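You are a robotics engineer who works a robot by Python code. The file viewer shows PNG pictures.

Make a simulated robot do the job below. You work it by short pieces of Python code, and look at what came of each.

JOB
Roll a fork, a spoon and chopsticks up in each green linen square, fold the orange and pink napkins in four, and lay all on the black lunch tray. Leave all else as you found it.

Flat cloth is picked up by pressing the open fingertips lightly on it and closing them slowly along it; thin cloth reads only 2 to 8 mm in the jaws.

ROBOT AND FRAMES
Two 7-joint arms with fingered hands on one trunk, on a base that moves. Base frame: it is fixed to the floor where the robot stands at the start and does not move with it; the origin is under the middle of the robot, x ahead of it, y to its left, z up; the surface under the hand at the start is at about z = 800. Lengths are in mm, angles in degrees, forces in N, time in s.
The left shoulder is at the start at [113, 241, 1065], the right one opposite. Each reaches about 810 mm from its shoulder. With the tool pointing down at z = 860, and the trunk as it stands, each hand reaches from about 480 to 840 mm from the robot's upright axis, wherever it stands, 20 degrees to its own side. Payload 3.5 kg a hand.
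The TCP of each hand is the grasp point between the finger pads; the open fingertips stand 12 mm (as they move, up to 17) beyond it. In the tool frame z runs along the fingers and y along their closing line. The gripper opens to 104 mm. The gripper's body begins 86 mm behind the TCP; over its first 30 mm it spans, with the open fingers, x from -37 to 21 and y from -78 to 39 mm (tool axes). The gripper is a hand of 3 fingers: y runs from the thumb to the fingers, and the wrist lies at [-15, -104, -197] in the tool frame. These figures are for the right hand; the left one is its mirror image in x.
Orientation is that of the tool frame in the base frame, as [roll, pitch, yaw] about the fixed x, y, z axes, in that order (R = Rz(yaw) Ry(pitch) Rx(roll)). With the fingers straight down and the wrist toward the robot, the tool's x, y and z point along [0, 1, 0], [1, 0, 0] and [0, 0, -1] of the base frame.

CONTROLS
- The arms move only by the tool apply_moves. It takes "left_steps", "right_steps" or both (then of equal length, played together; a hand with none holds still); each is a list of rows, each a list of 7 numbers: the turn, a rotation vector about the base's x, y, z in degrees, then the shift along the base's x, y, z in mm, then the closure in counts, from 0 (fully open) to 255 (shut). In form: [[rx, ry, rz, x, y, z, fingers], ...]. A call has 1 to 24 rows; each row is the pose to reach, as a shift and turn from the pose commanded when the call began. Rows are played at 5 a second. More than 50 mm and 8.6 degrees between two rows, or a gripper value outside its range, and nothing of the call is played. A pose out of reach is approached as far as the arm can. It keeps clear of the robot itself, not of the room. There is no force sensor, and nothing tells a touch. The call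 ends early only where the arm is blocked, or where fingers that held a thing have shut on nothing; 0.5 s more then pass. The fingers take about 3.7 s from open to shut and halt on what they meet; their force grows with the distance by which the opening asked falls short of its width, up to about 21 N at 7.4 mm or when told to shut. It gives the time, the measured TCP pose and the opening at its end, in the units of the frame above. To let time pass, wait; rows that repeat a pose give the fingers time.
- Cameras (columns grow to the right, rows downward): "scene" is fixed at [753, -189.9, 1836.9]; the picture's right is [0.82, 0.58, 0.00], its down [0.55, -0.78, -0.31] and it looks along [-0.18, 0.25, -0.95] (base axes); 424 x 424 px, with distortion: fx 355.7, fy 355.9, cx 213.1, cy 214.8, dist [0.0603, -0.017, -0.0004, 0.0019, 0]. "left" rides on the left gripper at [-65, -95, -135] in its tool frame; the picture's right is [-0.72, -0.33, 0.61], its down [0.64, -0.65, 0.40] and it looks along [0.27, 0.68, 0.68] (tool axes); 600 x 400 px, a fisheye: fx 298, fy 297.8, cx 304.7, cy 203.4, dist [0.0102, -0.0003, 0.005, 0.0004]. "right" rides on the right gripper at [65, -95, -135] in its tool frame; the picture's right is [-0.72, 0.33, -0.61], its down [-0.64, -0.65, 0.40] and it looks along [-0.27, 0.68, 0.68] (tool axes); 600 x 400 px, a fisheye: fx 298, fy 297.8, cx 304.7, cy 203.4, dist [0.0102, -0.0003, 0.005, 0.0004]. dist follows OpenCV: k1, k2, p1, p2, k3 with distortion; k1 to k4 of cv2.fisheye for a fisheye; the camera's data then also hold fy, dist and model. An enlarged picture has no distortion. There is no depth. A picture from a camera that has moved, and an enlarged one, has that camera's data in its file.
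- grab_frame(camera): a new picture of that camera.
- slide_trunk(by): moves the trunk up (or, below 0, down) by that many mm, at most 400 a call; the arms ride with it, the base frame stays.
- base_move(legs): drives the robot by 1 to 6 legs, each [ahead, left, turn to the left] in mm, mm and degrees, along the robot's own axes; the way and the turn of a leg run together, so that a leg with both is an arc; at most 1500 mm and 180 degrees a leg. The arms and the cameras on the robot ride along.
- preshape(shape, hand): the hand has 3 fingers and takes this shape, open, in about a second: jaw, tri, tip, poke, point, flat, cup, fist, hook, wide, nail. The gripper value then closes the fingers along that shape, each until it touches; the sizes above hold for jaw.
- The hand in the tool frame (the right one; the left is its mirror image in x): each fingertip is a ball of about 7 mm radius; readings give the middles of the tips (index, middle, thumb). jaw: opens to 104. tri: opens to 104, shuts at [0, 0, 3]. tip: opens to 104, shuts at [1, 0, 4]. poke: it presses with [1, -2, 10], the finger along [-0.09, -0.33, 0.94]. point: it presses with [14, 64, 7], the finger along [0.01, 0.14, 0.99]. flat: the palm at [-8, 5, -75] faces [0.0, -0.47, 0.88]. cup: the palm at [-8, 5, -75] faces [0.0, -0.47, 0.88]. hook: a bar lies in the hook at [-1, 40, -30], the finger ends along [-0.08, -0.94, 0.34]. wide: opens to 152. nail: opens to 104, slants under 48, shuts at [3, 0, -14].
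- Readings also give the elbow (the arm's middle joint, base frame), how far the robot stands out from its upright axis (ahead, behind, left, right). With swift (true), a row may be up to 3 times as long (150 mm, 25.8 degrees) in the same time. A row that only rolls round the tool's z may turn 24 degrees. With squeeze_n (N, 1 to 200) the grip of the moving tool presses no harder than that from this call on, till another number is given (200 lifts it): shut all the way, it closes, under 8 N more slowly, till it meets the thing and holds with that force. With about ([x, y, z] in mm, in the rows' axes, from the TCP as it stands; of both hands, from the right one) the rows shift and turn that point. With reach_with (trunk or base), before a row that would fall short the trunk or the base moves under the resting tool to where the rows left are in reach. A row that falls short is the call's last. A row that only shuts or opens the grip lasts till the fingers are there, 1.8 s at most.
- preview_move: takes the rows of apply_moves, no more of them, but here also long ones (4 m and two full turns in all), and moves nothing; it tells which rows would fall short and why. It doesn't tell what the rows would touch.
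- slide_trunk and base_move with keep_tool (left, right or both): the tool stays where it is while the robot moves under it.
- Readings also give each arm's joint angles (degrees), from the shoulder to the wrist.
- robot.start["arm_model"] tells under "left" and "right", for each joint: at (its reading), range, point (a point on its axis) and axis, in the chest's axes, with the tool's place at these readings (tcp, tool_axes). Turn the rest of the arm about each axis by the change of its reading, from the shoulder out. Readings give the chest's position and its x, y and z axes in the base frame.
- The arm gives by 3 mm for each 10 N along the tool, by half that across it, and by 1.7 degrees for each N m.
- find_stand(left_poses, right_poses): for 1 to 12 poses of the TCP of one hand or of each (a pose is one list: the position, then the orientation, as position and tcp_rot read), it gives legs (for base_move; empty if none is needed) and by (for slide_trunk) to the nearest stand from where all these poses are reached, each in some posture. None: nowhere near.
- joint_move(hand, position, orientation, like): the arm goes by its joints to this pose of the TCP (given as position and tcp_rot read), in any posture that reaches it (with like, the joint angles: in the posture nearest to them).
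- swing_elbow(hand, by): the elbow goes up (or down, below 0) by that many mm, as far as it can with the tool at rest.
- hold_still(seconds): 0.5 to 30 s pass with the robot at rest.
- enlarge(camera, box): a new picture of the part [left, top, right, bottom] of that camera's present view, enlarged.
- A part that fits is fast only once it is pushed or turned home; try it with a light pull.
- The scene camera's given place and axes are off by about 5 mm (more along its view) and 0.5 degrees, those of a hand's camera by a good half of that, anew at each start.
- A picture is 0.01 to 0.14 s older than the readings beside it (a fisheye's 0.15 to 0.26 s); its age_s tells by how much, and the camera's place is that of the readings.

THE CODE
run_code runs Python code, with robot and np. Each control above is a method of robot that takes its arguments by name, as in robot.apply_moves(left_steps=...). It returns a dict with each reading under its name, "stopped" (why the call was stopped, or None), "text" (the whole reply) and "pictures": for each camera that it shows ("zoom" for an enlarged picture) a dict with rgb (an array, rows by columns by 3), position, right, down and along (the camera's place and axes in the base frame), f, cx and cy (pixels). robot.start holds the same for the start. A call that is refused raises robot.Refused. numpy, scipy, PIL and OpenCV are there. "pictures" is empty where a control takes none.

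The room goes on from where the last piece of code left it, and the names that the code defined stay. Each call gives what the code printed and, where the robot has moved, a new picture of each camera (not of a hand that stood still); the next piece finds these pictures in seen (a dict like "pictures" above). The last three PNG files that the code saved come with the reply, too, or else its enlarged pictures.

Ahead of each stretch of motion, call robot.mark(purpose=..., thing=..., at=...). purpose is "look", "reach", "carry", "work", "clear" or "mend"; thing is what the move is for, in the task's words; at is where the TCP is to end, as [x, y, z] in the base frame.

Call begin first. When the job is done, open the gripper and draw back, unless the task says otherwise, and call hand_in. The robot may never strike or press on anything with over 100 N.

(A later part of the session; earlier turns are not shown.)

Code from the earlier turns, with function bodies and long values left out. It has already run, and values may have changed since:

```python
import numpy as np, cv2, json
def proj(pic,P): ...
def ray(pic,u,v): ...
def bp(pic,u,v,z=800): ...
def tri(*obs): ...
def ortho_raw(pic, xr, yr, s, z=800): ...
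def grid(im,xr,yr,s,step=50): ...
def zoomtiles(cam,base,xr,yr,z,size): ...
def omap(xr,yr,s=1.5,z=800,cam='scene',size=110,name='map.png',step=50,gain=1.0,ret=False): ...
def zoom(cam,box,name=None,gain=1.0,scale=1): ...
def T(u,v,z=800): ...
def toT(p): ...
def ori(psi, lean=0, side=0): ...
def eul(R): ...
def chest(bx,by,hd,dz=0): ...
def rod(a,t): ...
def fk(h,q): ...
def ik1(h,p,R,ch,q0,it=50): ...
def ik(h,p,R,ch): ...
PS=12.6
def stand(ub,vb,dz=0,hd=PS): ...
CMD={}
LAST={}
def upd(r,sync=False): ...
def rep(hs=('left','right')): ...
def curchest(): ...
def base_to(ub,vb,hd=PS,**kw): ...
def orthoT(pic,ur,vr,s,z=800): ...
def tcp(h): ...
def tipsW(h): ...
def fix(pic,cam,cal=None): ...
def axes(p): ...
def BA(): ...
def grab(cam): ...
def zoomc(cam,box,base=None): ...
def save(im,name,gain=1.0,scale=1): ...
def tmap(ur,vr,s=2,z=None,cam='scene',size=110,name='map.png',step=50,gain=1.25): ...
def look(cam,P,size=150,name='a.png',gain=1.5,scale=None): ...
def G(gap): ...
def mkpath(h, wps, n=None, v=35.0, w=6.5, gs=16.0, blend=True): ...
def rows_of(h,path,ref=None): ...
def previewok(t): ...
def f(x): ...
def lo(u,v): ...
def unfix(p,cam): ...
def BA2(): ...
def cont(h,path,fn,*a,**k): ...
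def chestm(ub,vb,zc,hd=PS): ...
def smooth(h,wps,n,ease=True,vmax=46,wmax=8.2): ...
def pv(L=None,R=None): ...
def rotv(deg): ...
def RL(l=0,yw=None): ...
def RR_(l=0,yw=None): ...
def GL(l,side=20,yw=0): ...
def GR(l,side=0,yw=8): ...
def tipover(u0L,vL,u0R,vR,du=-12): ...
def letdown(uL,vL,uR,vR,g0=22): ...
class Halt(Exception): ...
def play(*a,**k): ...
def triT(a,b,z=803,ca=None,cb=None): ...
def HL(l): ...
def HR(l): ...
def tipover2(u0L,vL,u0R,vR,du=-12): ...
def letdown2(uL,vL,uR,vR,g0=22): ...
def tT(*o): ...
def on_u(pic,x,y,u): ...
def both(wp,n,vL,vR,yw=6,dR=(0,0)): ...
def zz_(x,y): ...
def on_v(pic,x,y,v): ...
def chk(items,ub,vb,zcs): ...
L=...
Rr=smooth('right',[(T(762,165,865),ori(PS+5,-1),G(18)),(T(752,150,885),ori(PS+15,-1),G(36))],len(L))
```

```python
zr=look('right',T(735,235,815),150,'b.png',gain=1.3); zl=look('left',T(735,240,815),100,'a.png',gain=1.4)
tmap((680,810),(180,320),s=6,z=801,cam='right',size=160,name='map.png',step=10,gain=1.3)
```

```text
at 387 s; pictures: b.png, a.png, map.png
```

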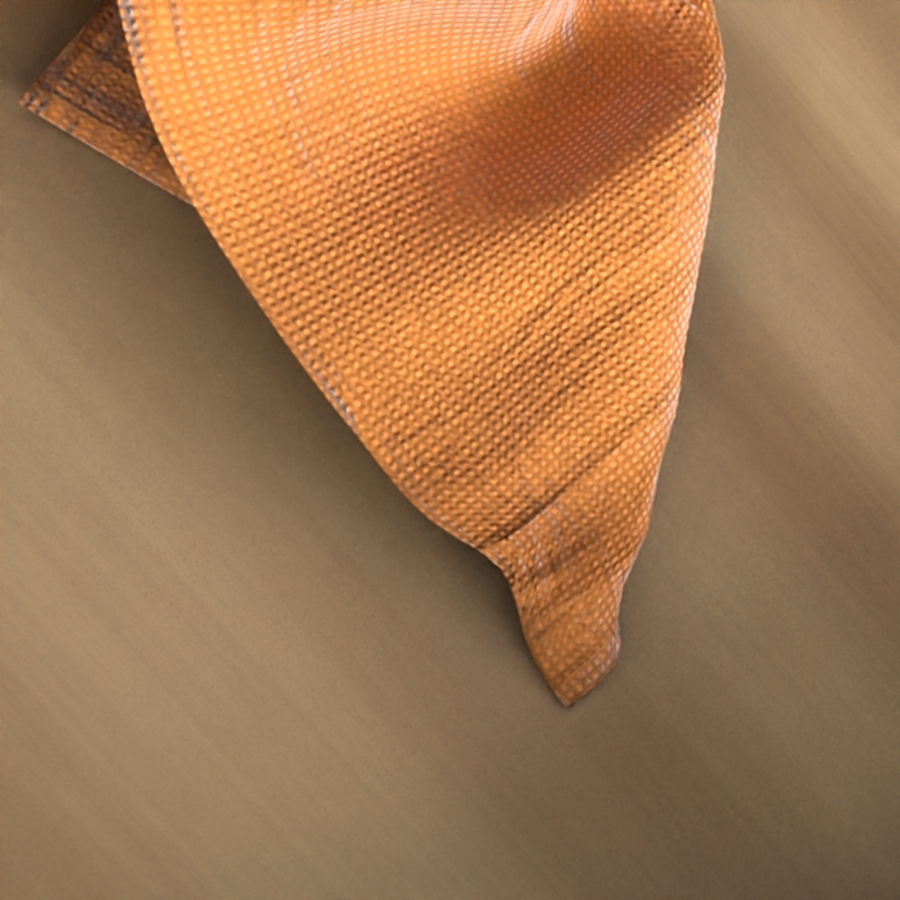

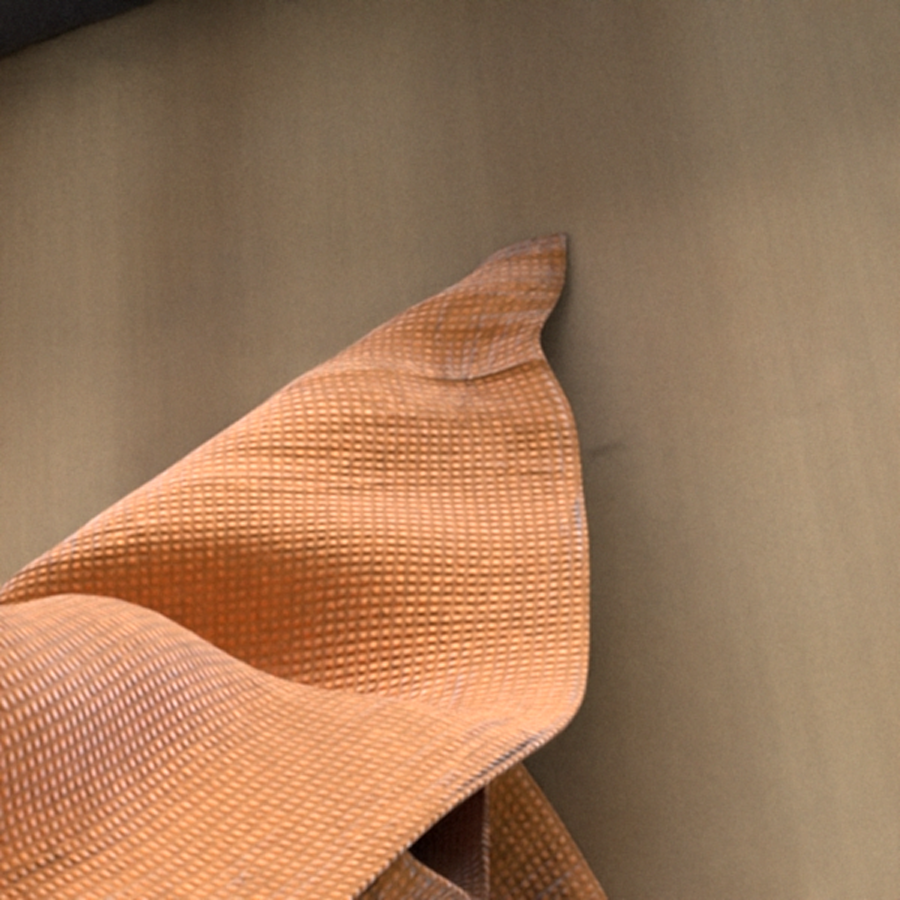

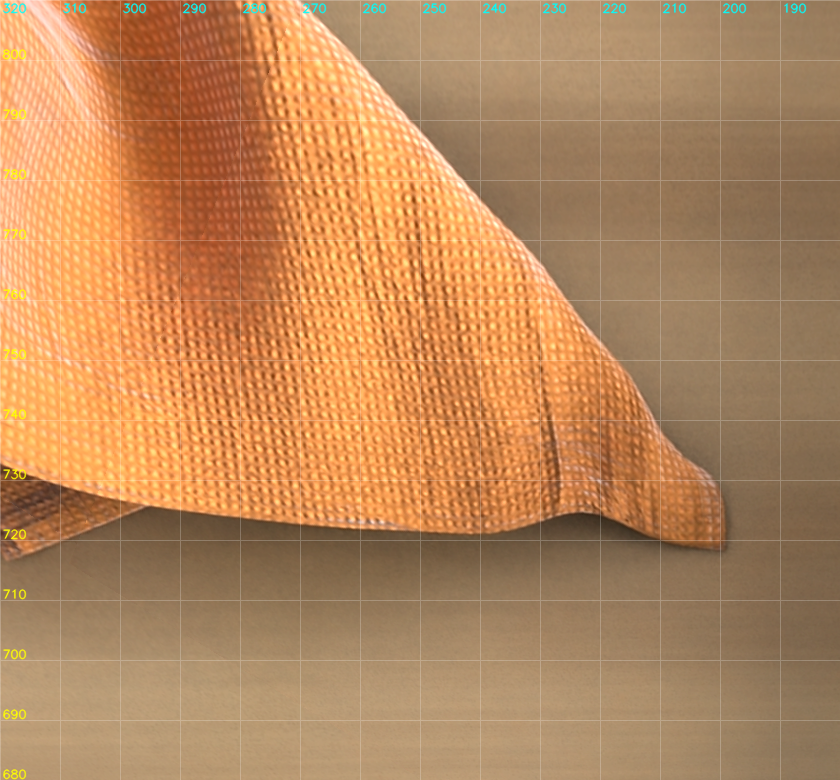

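```python
def curve3d(pa,ptsA,pb,ptsB,zs=np.arange(799,900,0.5)):
    B=np.array(ptsB,float); out=[]
    for a in ptsA:
        best=None
        for zq in zs:
            P=bp(pa,a[0],a[1],zq); q=np.ravel(proj(pb,P))
            d=min(np.linalg.norm(q-(s+np.clip((q-s)@(e-s)/((e-s)@(e-s)),0,1)*(e-s))) for s,e in zip(B[:-1],B[1:]))
            if best is None or d<best[0]: best=(d,P)
        out.append(np.r_[toT(best[1]),best[0]])
    return np.round(out,1)
hr=np.array([(567,708),(525,650),(505,568),(420,510),(350,420),(270,315),(197,207),(150,115),(120,10)])/1.5
hl=np.array([(566,235),(565,280),(541,335),(545,358),(572,410),(584,490),(590,600),(586,690),(570,722),(520,762),(410,848),(360,898)])/1.5
print(curve3d(zr,hr,zl,hl))
fr=np.array([(618,650),(628,585),(650,520),(678,400),(705,240),(725,80)])/1.5
fl=np.array([(566,235),(505,250),(470,277),(400,315),(320,365),(230,425),(120,500),(0,588)])/1.5
print(curve3d(zr,fr,zl,fl))
```

```text
[[7.195e+02 1.989e+02 7.990e+02 1.530e+01]
 [7.205e+02 2.102e+02 7.990e+02 8.700e+00]
 [7.225e+02 2.214e+02 8.085e+02 1.840e+01]
 [7.156e+02 2.338e+02 8.165e+02 0.000e+00]
 [7.042e+02 2.410e+02 8.475e+02 2.000e-01]
 [7.052e+02 2.569e+02 8.475e+02 4.000e-01]
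 [7.011e+02 2.658e+02 8.620e+02 3.000e-01]
 [7.163e+02 2.937e+02 8.330e+02 0.000e+00]
 [7.169e+02 3.017e+02 8.450e+02 2.000e-01]]
[[7.315e+02 2.014e+02 7.990e+02 8.000e+00]
 [7.382e+02 2.089e+02 8.025e+02 5.000e-01]
 [7.462e+02 2.154e+02 8.070e+02 5.000e-01]
 [7.593e+02 2.287e+02 8.160e+02 2.000e-01]
 [7.749e+02 2.474e+02 8.295e+02 0.000e+00]
 [7.860e+02 2.650e+02 8.470e+02 1.350e+01]]
at 387 s; pictures: none, as the robot has not moved
```

```python
chk([('right',T(728,237,808),ori(PS+a,-1)) for a in (45,60,70,80,90)],90,247,(1190,1160))
Rr=smooth('right',[(T(738,200,875),ori(PS+50,-1),G(38)),(T(728,236,852),ori(PS+80,-1),G(40)),(T(728,237,808),ori(PS+80,-1),G(40))],16)
pv(None,Rr)
```

```text
1190 r:e0/m31j2 r:e0/m26j2 r:e1/m9j4 r:e18/m12j4 r:e37/m6j4
1160 r:e0/m34j2 r:e0/m31j2 r:e0/m27j2 r:e1/m10j4 r:e18/m11j4
right hand would fall short: row 13, 14, 15, 16 (row 13: the arm is stretched; short by 9.0 mm and 4.0 degrees; the last pose is in reach with the trunk moved by -150.0 mm; with reach_with the robot looks for a place from which the rows are in reach)
at 387 s; pictures: scene
```

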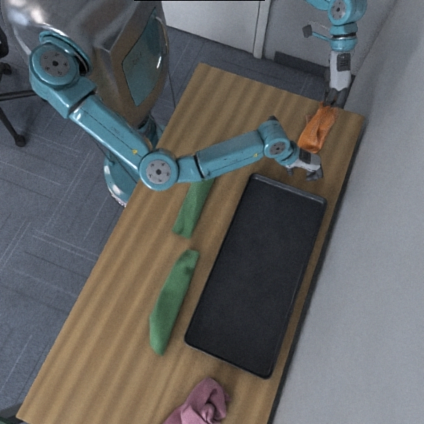

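```python
chk([('right',T(728,237,808),ori(PS+a,-1,s)) for a,s in ((75,8),(80,8),(80,12),(85,12))],90,247,(1190,))
RA=ori(PS+78,-0.5,9)
Rr=smooth('right',[(T(738,200,878),ori(PS+50,-1,5),G(38)),(T(730,235,856),RA,G(40)),(T(730,236,808),RA,G(40))],16)
pv(None,Rr)
for n,t in (('idx',[5.7,27,3.7]),('mid',[-11,27,3.7]),('th',[0,-27,2.5])): print(n,np.round(toT(T(730,236,812)+RA@np.array(t)),1))
```

```text
1190 r:e0/m25j2 r:e0/m22j2 r:e0/m27j2 r:e0/m24j2
every row is in reach
idx [730.7 263.5 807.7]
mid [746.8 260.  810.3]
th [724.8 209.5 809.3]
at 387 s; pictures: scene
```

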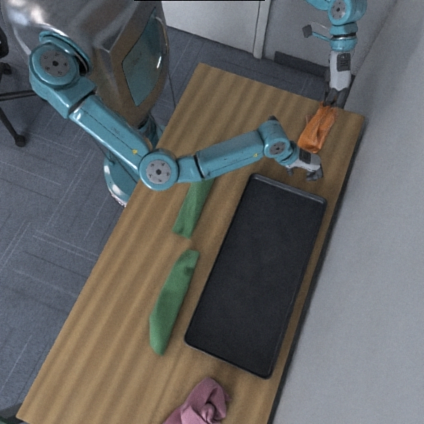

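```python
robot.mark(purpose='reach',thing='orange napkin',at=T(729,238,808).tolist())
RA=ori(PS+78,-2,9)
Rr=smooth('right',[(T(738,198,880),ori(PS+50,-1,5),G(38)),(T(729,236,856),RA,G(40))],11)
Rr=cont('right',Rr,mkpath,[(T(729,238,825),None,None,2),(T(729,238,808.5),None,None,3)])
L=mkpath('left',[(None,None,None,len(Rr)-6),(T(745,346,960),None,None,6)])
play(L,Rr)
print(np.round([toT(p) for p in tipsW('right')],1))
zr=look('right',T(729,238,810),200,'b.png',gain=1.3); zl=look('left',T(735,240,815),110,'a.png',gain=1.4)
```

```text
left T [743.6 346.4 959.8] err [-1.4  0.4 -0.2] rot err 0.3 gap 2.9 g 255 tips [[-7.5, 6.3, 3.6], [10.5, 6.2, 1.9], [-0.4, -4.3, 1.1]] q [82, 22, -65, 56, 89, -62, -34] elb [ 444.  575. 1122.]
right T [729.3 238.7 813.1] err [0.3 0.7 4.6] rot err 0.2 gap 38.9 g 157 tips [[6.1, 26.0, 4.6], [-11.5, 27.5, 4.0], [0.3, -27.6, 3.0]] q [70, -1, -55, 31, 78, -55, -67] elb [ 436.   34. 1063.]
t 390.8 stopped None
[[729.5 265.3 808.4]
 [746.7 263.1 811.8]
 [723.8 211.7 809.2]]
at 391 s; pictures: scene, right, left, b.png, a.png
```

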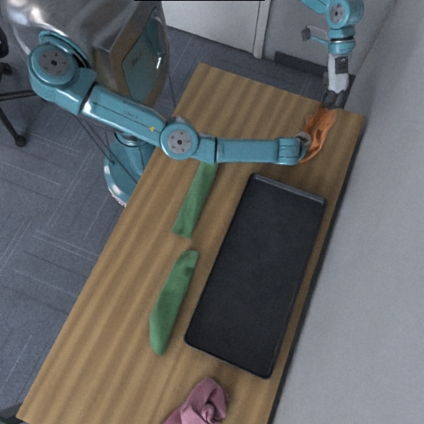

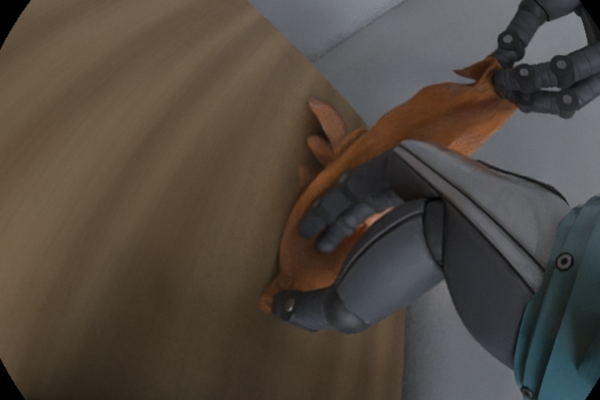

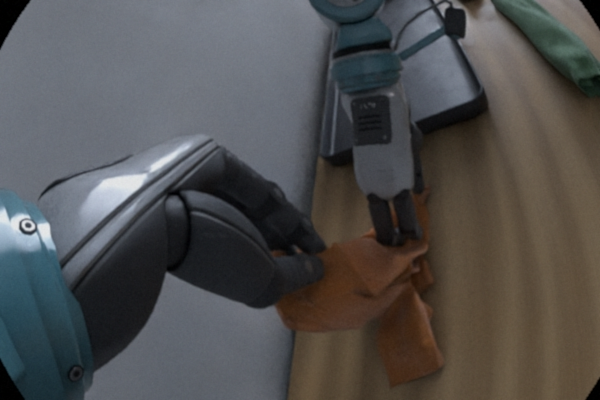

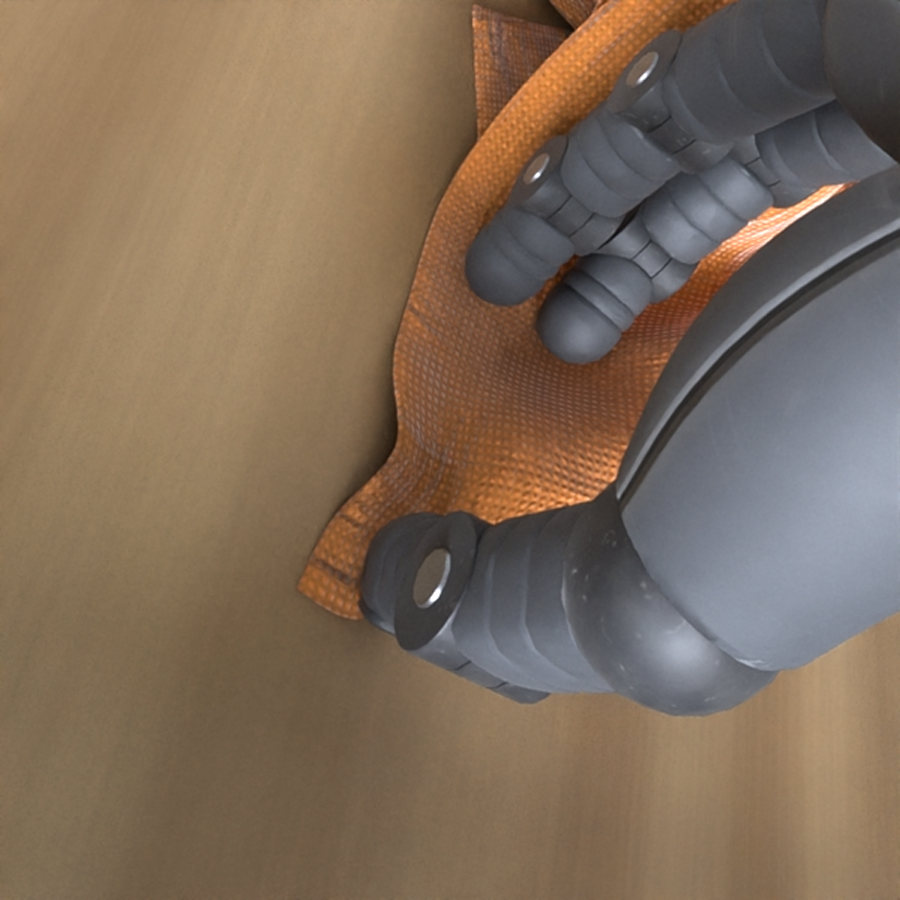

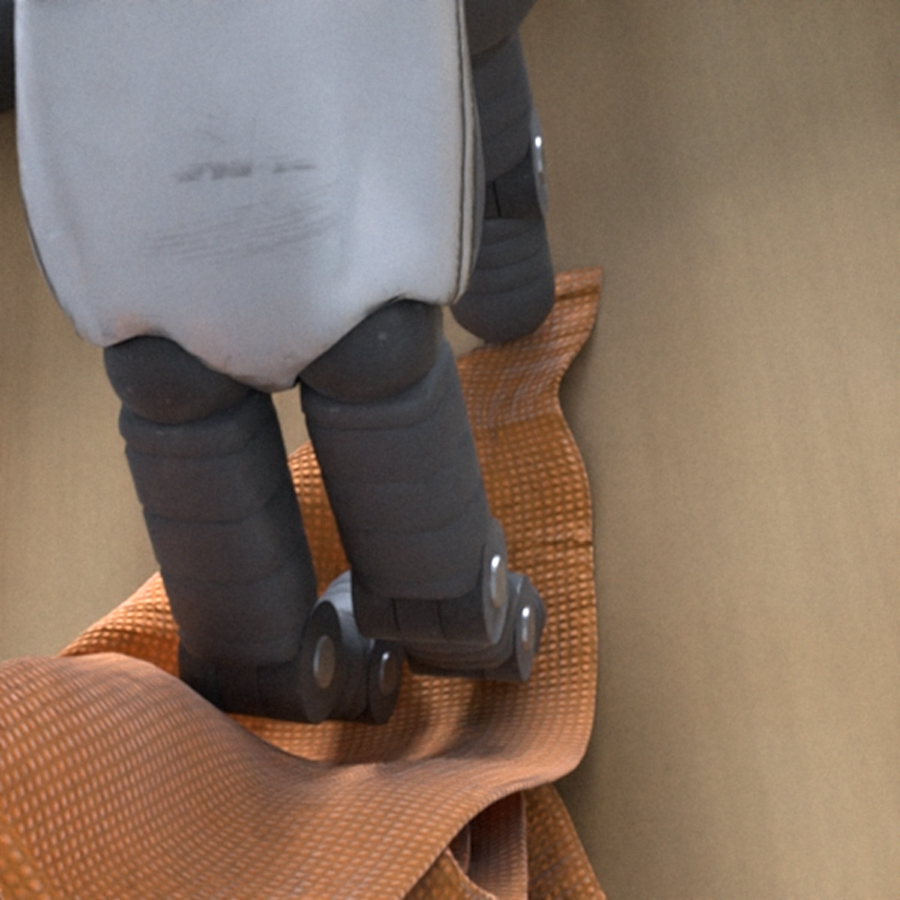

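```python
Rr=mkpath('right',[(T(728,249,808),ori(PS+78,-1.5,7),255,12),(None,None,255,2)])
play(None,Rr,squeeze_n=18)
Rr=mkpath('right',[(T(722,245,840),None,None,4)])
play(None,Rr)
zr=look('right',T(722,245,825),200,'b.png',gain=1.3); zl=look('left',T(730,250,825),130,'a.png',gain=1.4)
```

```text
right T [728.3 248.8 811.5] err [ 0.3 -0.2  3.5] rot err 0.2 gap 4.0 g 255 tips [[5.2, 4.6, 4.0], [-10.7, 4.0, 1.9], [-0.3, -6.3, 0.8]] q [76, -6, -66, 17, 94, -53, -74] elb [ 441.   64. 1086.]
t 394.0 stopped None
right T [721.8 245.3 839.6] err [-0.2  0.3 -0.4] rot err 0.1 gap 0.0 g 255 tips [[7.0, 4.7, 3.9], [-10.4, 4.8, 2.5], [-1.1, -6.2, 1.6]] q [77, 4, -75, 39, 94, -52, -59] elb [ 446.   12. 1086.]
t 395.3 stopped None
at 395 s; pictures: scene, right, b.png, a.png
```

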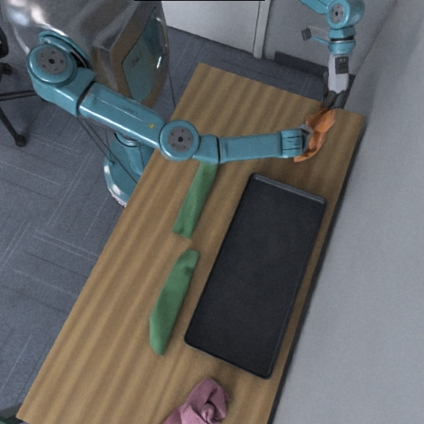

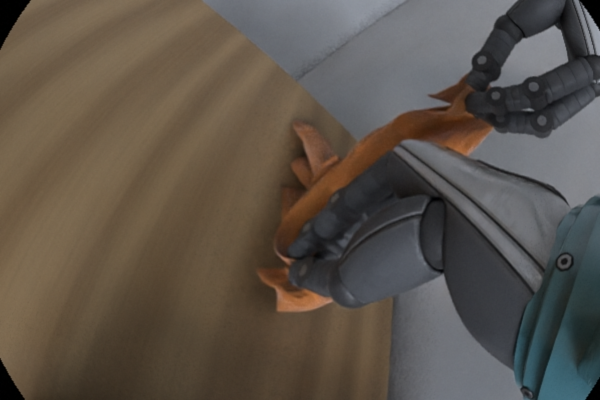

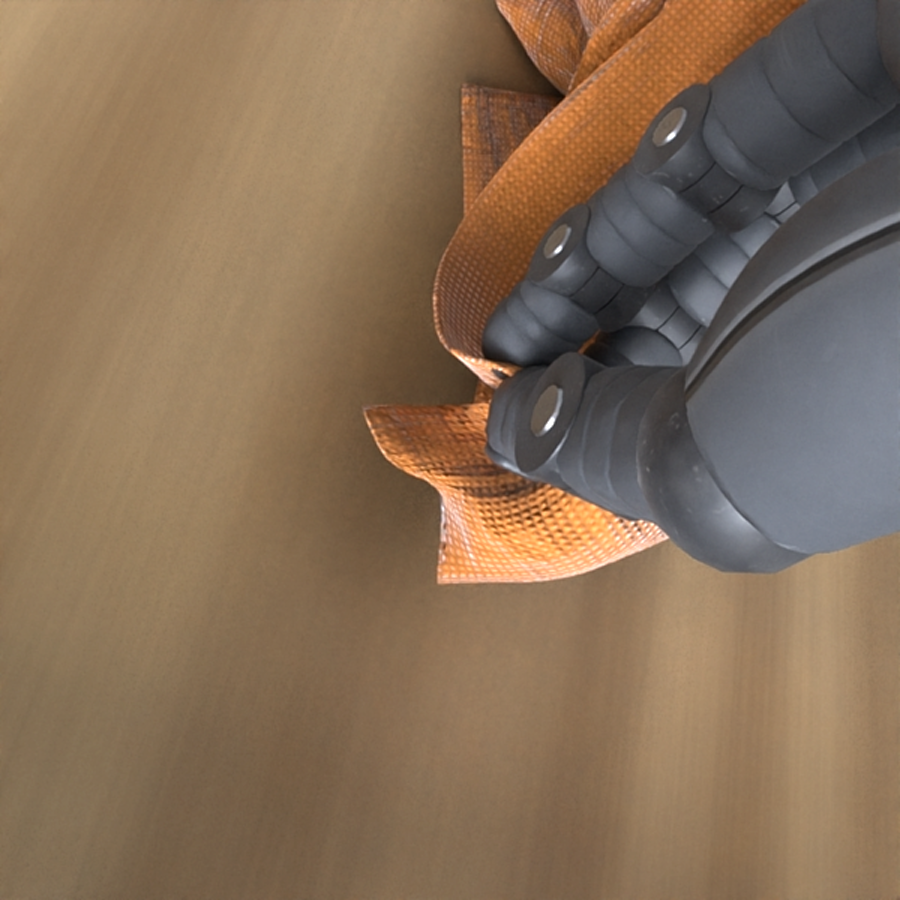

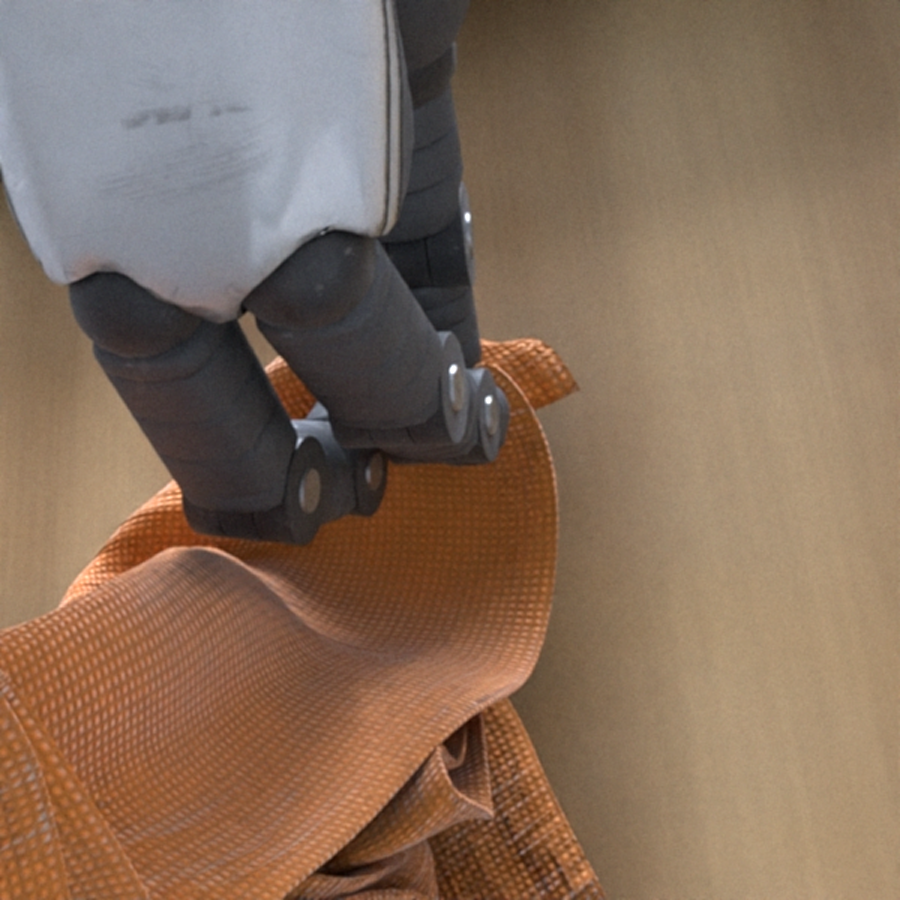

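```python
robot.mark(purpose='work',thing='orange napkin',at=T(700,225,1130).tolist())
L=smooth('left',[(T(735,385,985),ori(PS-66,-3),None),(T(715,408,1040),ori(PS-72,0),None),(T(700,412,1130),ori(PS-75,0),None)],18)
Rr=smooth('right',[(T(715,235,925),ori(PS+78,-1,7),None),(T(708,228,1025),ori(PS+77,0,5),None),(T(700,226,1130),ori(PS+75,0,3),None)],18)
play(L,Rr)
zs=look('scene',T(700,320,980),150,'a.png',gain=1.3); zr=look('right',T(700,320,960),330,'b.png',gain=1.3);zl=look('left',T(700,320,960),330,'c.png',gain=1.3)
```

```text
left T [ 698.8  412.7 1129.5] err [-1.2  0.7 -0.5] rot err 0.2 gap 2.9 g 255 tips [[-7.5, 6.3, 3.6], [10.5, 6.2, 1.9], [-0.4, -4.3, 1.1]] q [100, 26, -60, 54, 100, -90, -44] elb [ 443.  597. 1214.]
right T [ 700.1  225.7 1130. ] err [ 0.1 -0.3 -0. ] rot err 0.3 gap 0.0 g 255 tips [[7.0, 4.7, 3.9], [-10.4, 4.8, 2.5], [-1.1, -6.2, 1.6]] q [104, 11, -69, 52, 99, -79, -34] elb [ 460.  -24. 1230.]
t 399.3 stopped None
at 400 s; pictures: scene, right, left, a.png, b.png, c.png
```

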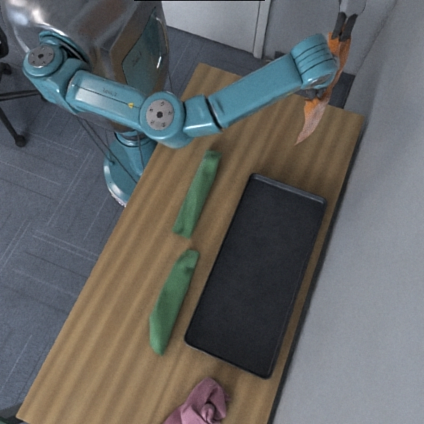

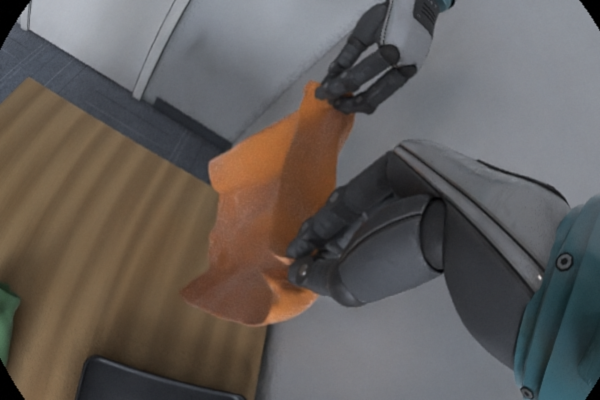

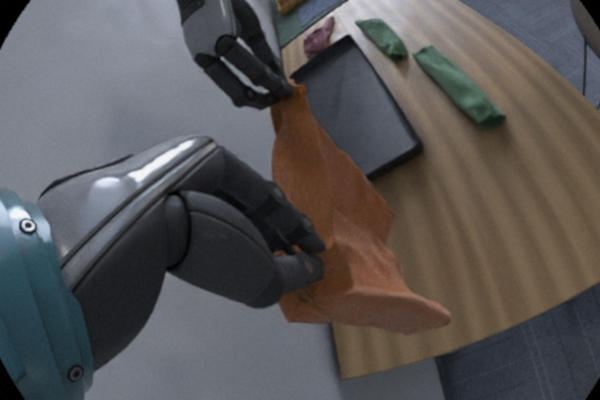

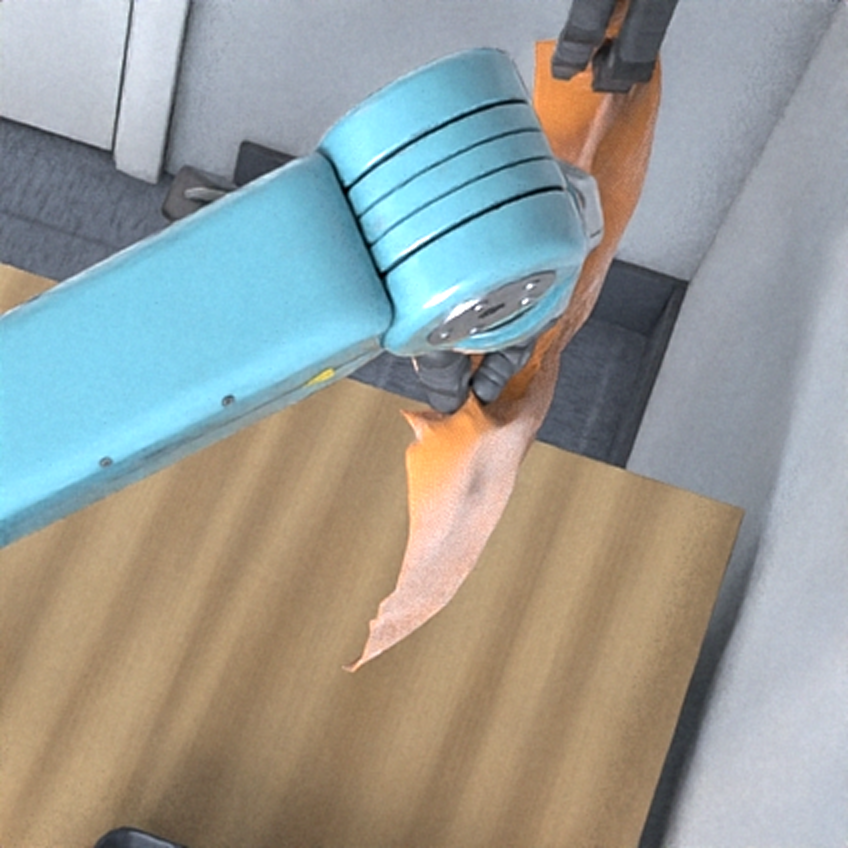

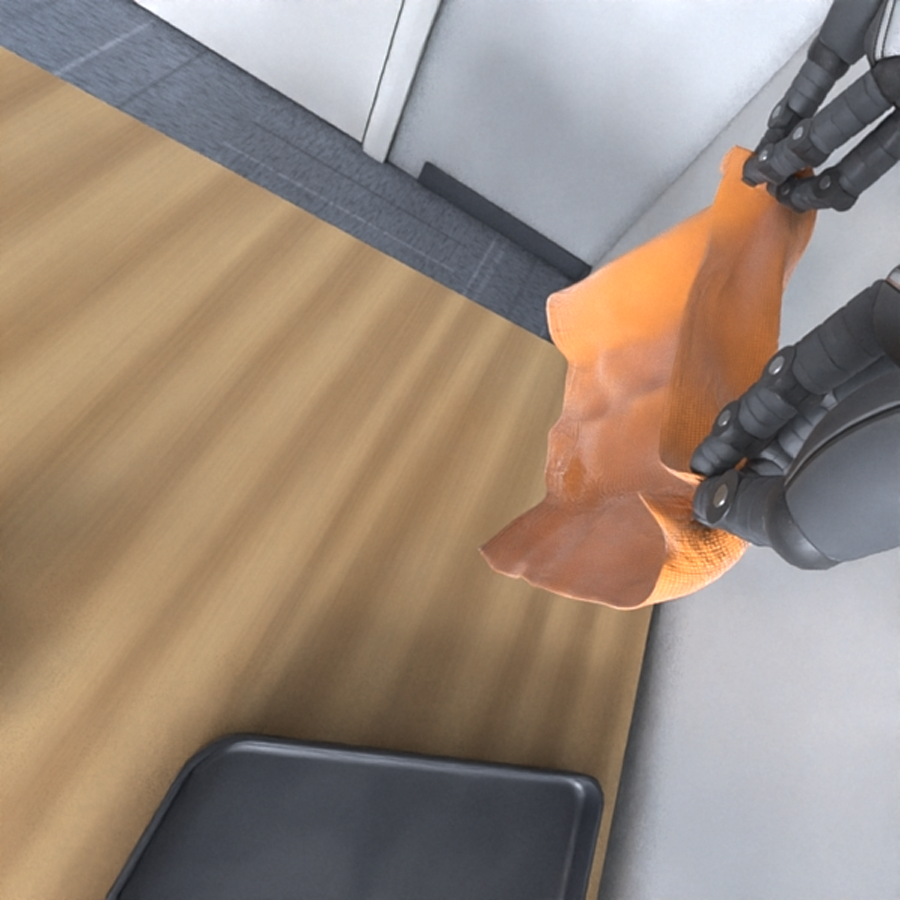

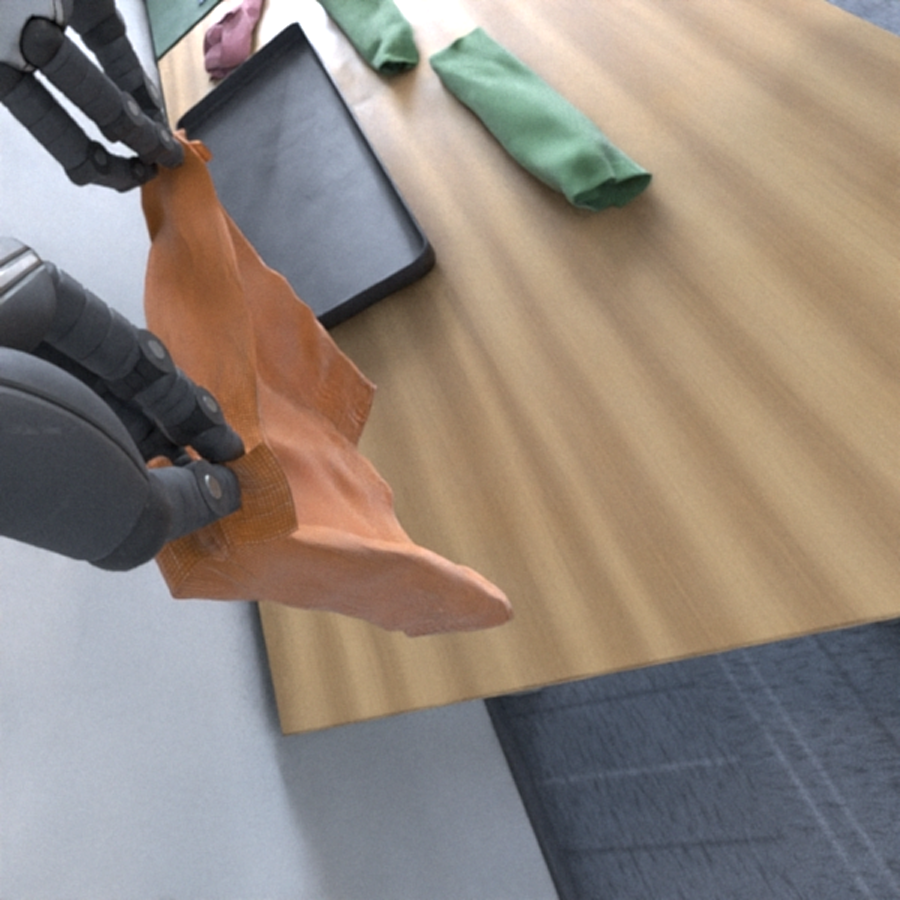

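```python
for k,(a,b) in dict(D=((376,388),(480,549)),Cl=((513,612),(548,305)),kink=((356,446),(547,497)),k2=((415,543),(568,362)),Btip=((297,530),(735,147))).items():
    print(k,tT((zl,a[0]/1.5,a[1]/1.5),(zr,b[0]/1.5,b[1]/1.5)))
print(tT((zs,343/2,668/2),(zr,480/1.5,549/1.5)))
z1=look('left',T(660,420,870),130,'a.png',gain=1.4); z2=look('right',T(660,420,870),110,'b.png',gain=1.4)
```

```text
D (array([705.1, 250.7, 855.4]), [2.7, 2.7])
Cl (array([671.3, 441.7, 894.4]), [3.6, 3.6])
kink (array([734.2, 298.2, 868.1]), [3.2, 3.2])
k2 (array([704.1, 393.3, 905. ]), [0.7, 0.7])
Btip (array([ 685.6,  435.6, 1114.4]), [4.4, 4.4])
(array([706.1, 249.4, 855.6]), [2.0, 2.0])
at 400 s; pictures: a.png, b.png
```

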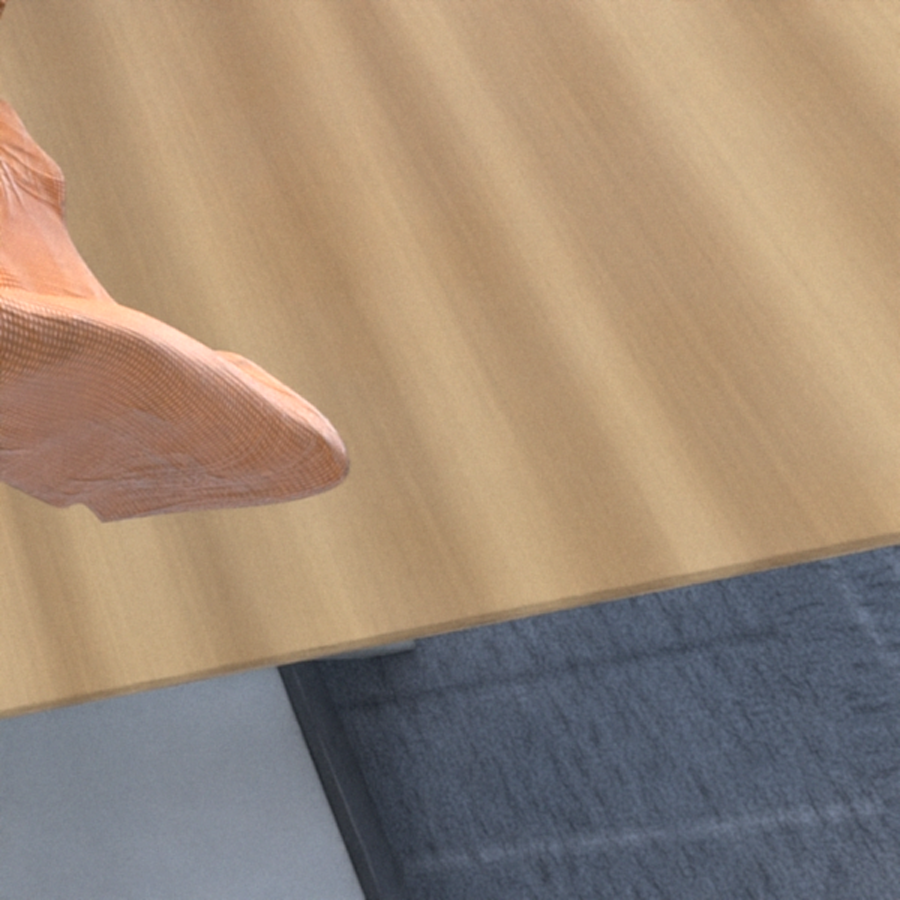

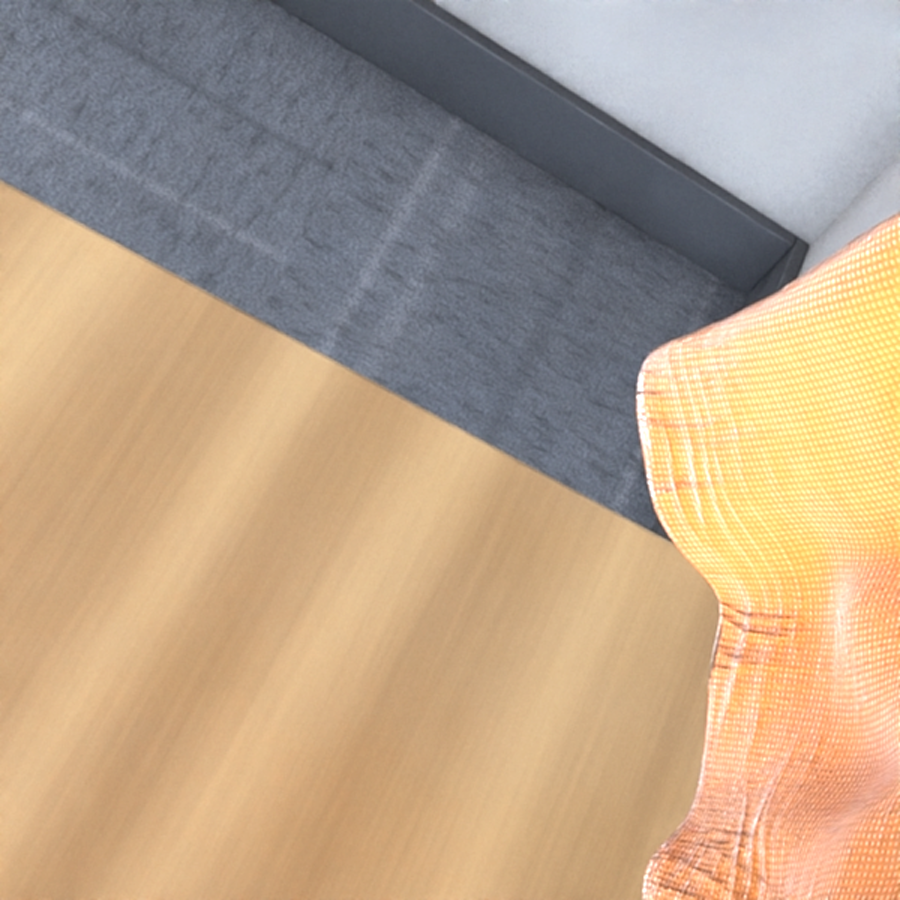

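```python
robot.mark(purpose='work',thing='orange napkin',at=T(490,220,814).tolist())
wp=[(745,1112),(755,1085),(725,1050),(660,985),(590,915),(530,855)]
L=smooth('left',[(T(u,417,z),ori(PS-75,0),None) for u,z in wp],22)
Rr=smooth('right',[(T(u,221,z),ori(PS+75,0,2),None) for u,z in wp],22)
play(L,Rr)
zs=look('scene',T(640,320,820),150,'a.png',gain=1.3); zr=look('right',T(640,320,820),330,'b.png',gain=1.3);zl=look('left',T(640,320,820),330,'c.png',gain=1.3)
```

```text
PREVIEW 0 22 left hand would fall short: row 5, 6 (row 5: the arm is stretched; short by 8.0 mm and 0.0 degrees; another posture of the arm reaches the last pose; with reach_with the robot looks for a place from which the rows are in reach)
right hand would fall short: row 4, 5, 6, 7 (row 4: the arm is stretched; short by 5.0 mm and 0.0 degrees; another posture of the arm reaches the last pose; with reach_with the robot looks for a place from which the rows are in reach)
left fingertips at the last pose, as now bent (base frame): [[422.0, 514.0, 851.0], [438.0, 522.0, 853.0], [423.0, 527.0, 854.0]]
right fingertips at the last pose, as now bent (base frame): [[463.0, 336.0, 851.0], [480.0, 336.0, 852.0], [470.0, 325.0, 853.0]]
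Traceback (most recent call last):
  File "code163", line 5, in <module>
    play(L,Rr)
    ~~~~^^^^^^
  File "code73", line 6, in play
    if r is None: raise Halt('stopped')
                  ^^^^^^^^^^^^^^^^^^^^^
Halt: stopped
at 400 s; pictures: scene
```

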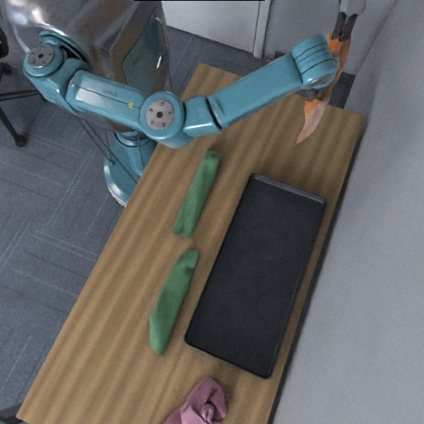

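```python
wp=[(722,1112),(728,1087),(700,1052),(635,987),(565,917),(510,860)]
L=smooth('left',[(T(u,417,z),ori(PS-74,0),None) for u,z in wp],22)
Rr=smooth('right',[(T(u,221,z),ori(PS+74,0,3),None) for u,z in wp],22)
play(L,Rr)
zs=look('scene',T(620,320,820),150,'a.png',gain=1.3); zr=look('right',T(620,320,820),330,'b.png',gain=1.3);zl=look('left',T(620,320,820),330,'c.png',gain=1.3)
```

```text
left T [509.1 417.4 859.3] err [-0.9  0.4 -0.7] rot err 0.2 gap 2.9 g 255 tips [[-7.5, 6.3, 3.6], [10.5, 6.2, 1.9], [-0.4, -4.3, 1.1]] q [59, 58, -68, 115, 82, -53, -26] elb [ 310.  730. 1081.]
right T [509.5 221.1 859.9] err [-0.5  0.1 -0.1] rot err 0.1 gap 0.0 g 255 tips [[7.0, 4.7, 3.9], [-10.4, 4.8, 2.5], [-1.1, -6.2, 1.6]] q [73, 36, -86, 113, 62, -51, 4] elb [ 399. -146. 1079.]
t 404.4 stopped None
at 404 s; pictures: scene, right, left, a.png, b.png, c.png
```

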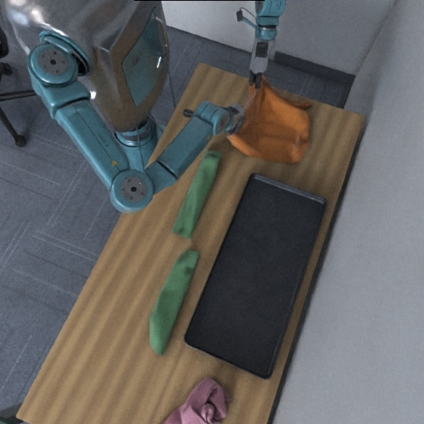

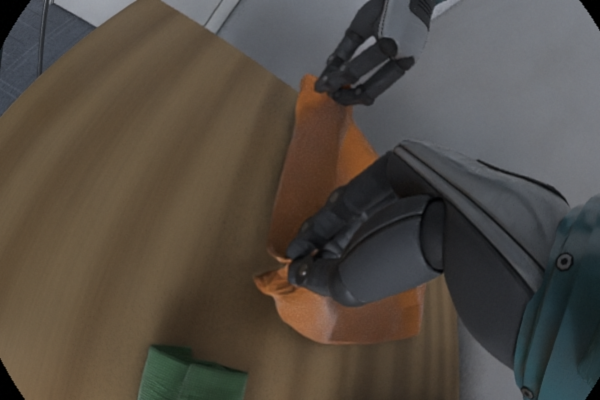

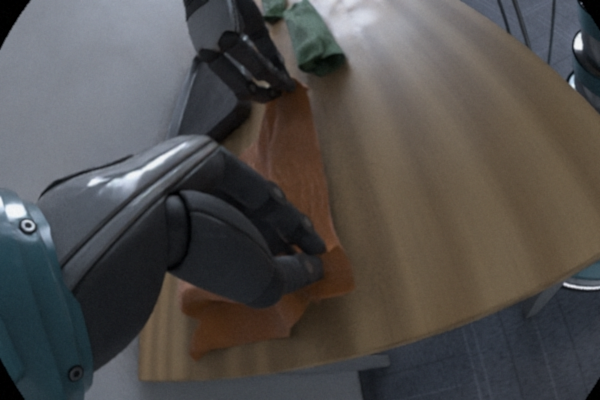

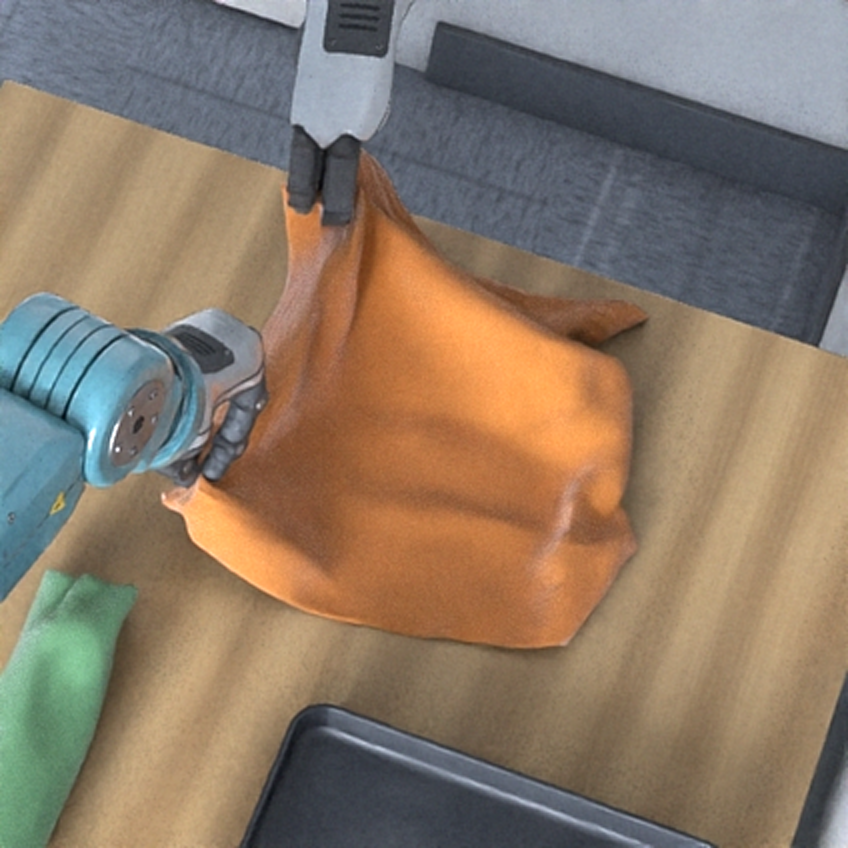

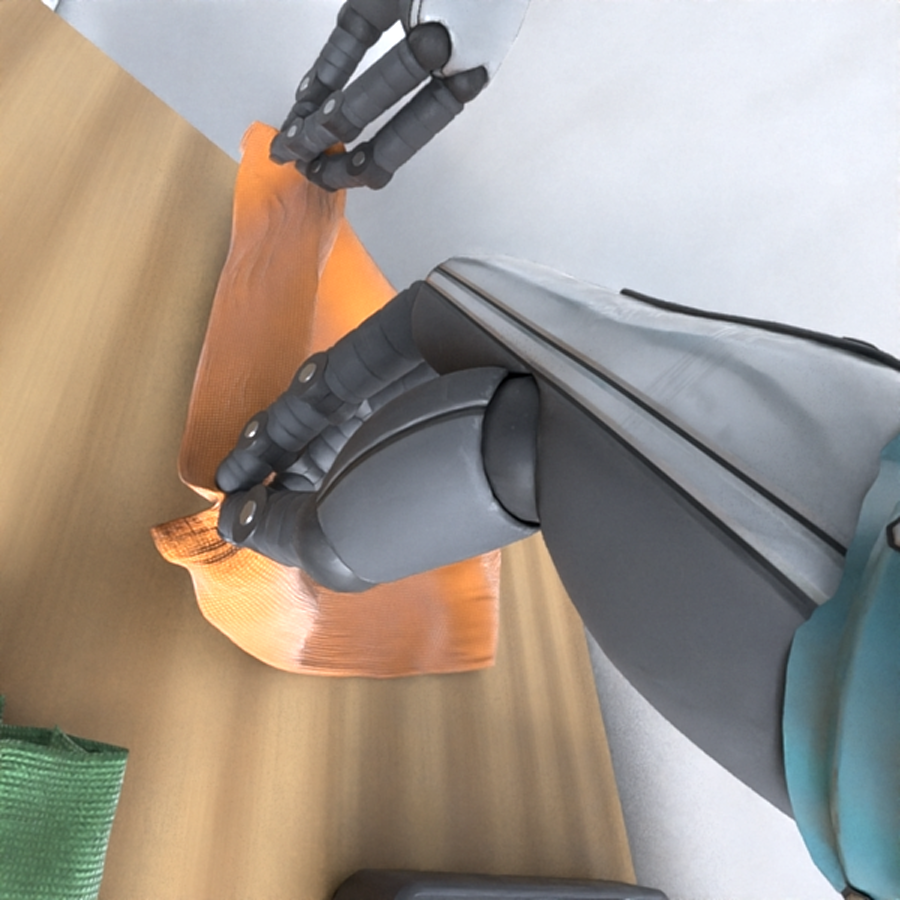

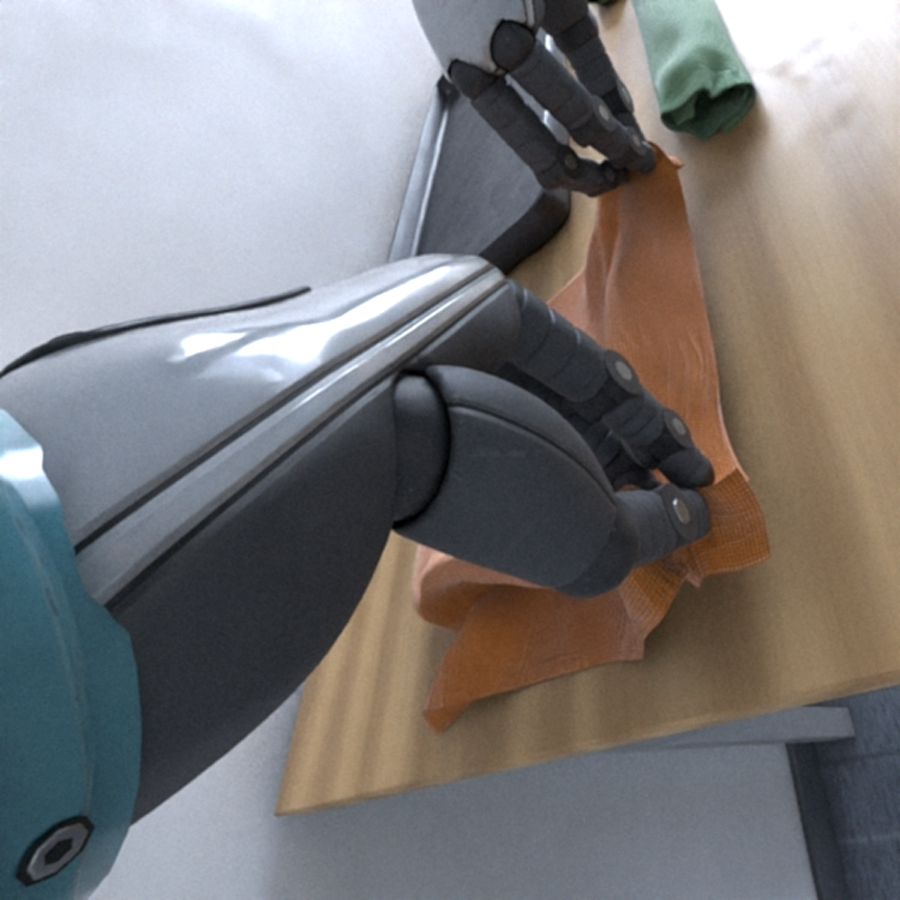

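```python
L=smooth('left',[(T(485,421,835),ori(PS-77,0),None),(T(466,424,812),ori(PS-80,-1),None)],6)
Rr=smooth('right',[(T(487,224,835),ori(PS+77,0,2),None),(T(470,226,812),ori(PS+80,-1,1),None)],6)
L=cont('left',L,mkpath,[(T(464,439,811),None,G(31),8),(T(464,439,835),None,G(34),3),(T(480,432,880),ori(PS-65,0),G(38),3)])
Rr=cont('right',Rr,mkpath,[(T(468,212,811),None,G(29),8),(T(468,212,835),None,G(32),3),(T(484,215,880),ori(PS+65,0),G(38),3)])
play(L,Rr)
tmap((420,800),(120,500),s=2.5,z=802,cam='scene',size=90,name='map.png',step=20,gain=1.3)
zr=look('right',T(600,320,810),330,'b.png',gain=1.3);zl=look('left',T(600,340,810),330,'c.png',gain=1.3)
```

```text
left T [479.4 432.4 879.8] err [-0.6  0.4 -0.2] rot err 0.2 gap 36.7 g 162 tips [[-6.4, 26.2, 4.4], [11.8, 25.4, 4.0], [0.1, -27.6, 3.5]] q [56, 66, -65, 127, 74, -52, -9] elb [ 278.  753. 1098.]
right T [484.2 215.2 880.6] err [0.2 0.2 0.6] rot err 0.1 gap 37.4 g 162 tips [[5.5, 26.2, 3.8], [-11.4, 26.0, 3.9], [-0.5, -26.5, 3.3]] q [72, 38, -84, 122, 55, -57, 21] elb [ 391. -158. 1079.]
t 408.8 stopped None
at 409 s; pictures: scene, right, left, map.png, b.png, c.png
```

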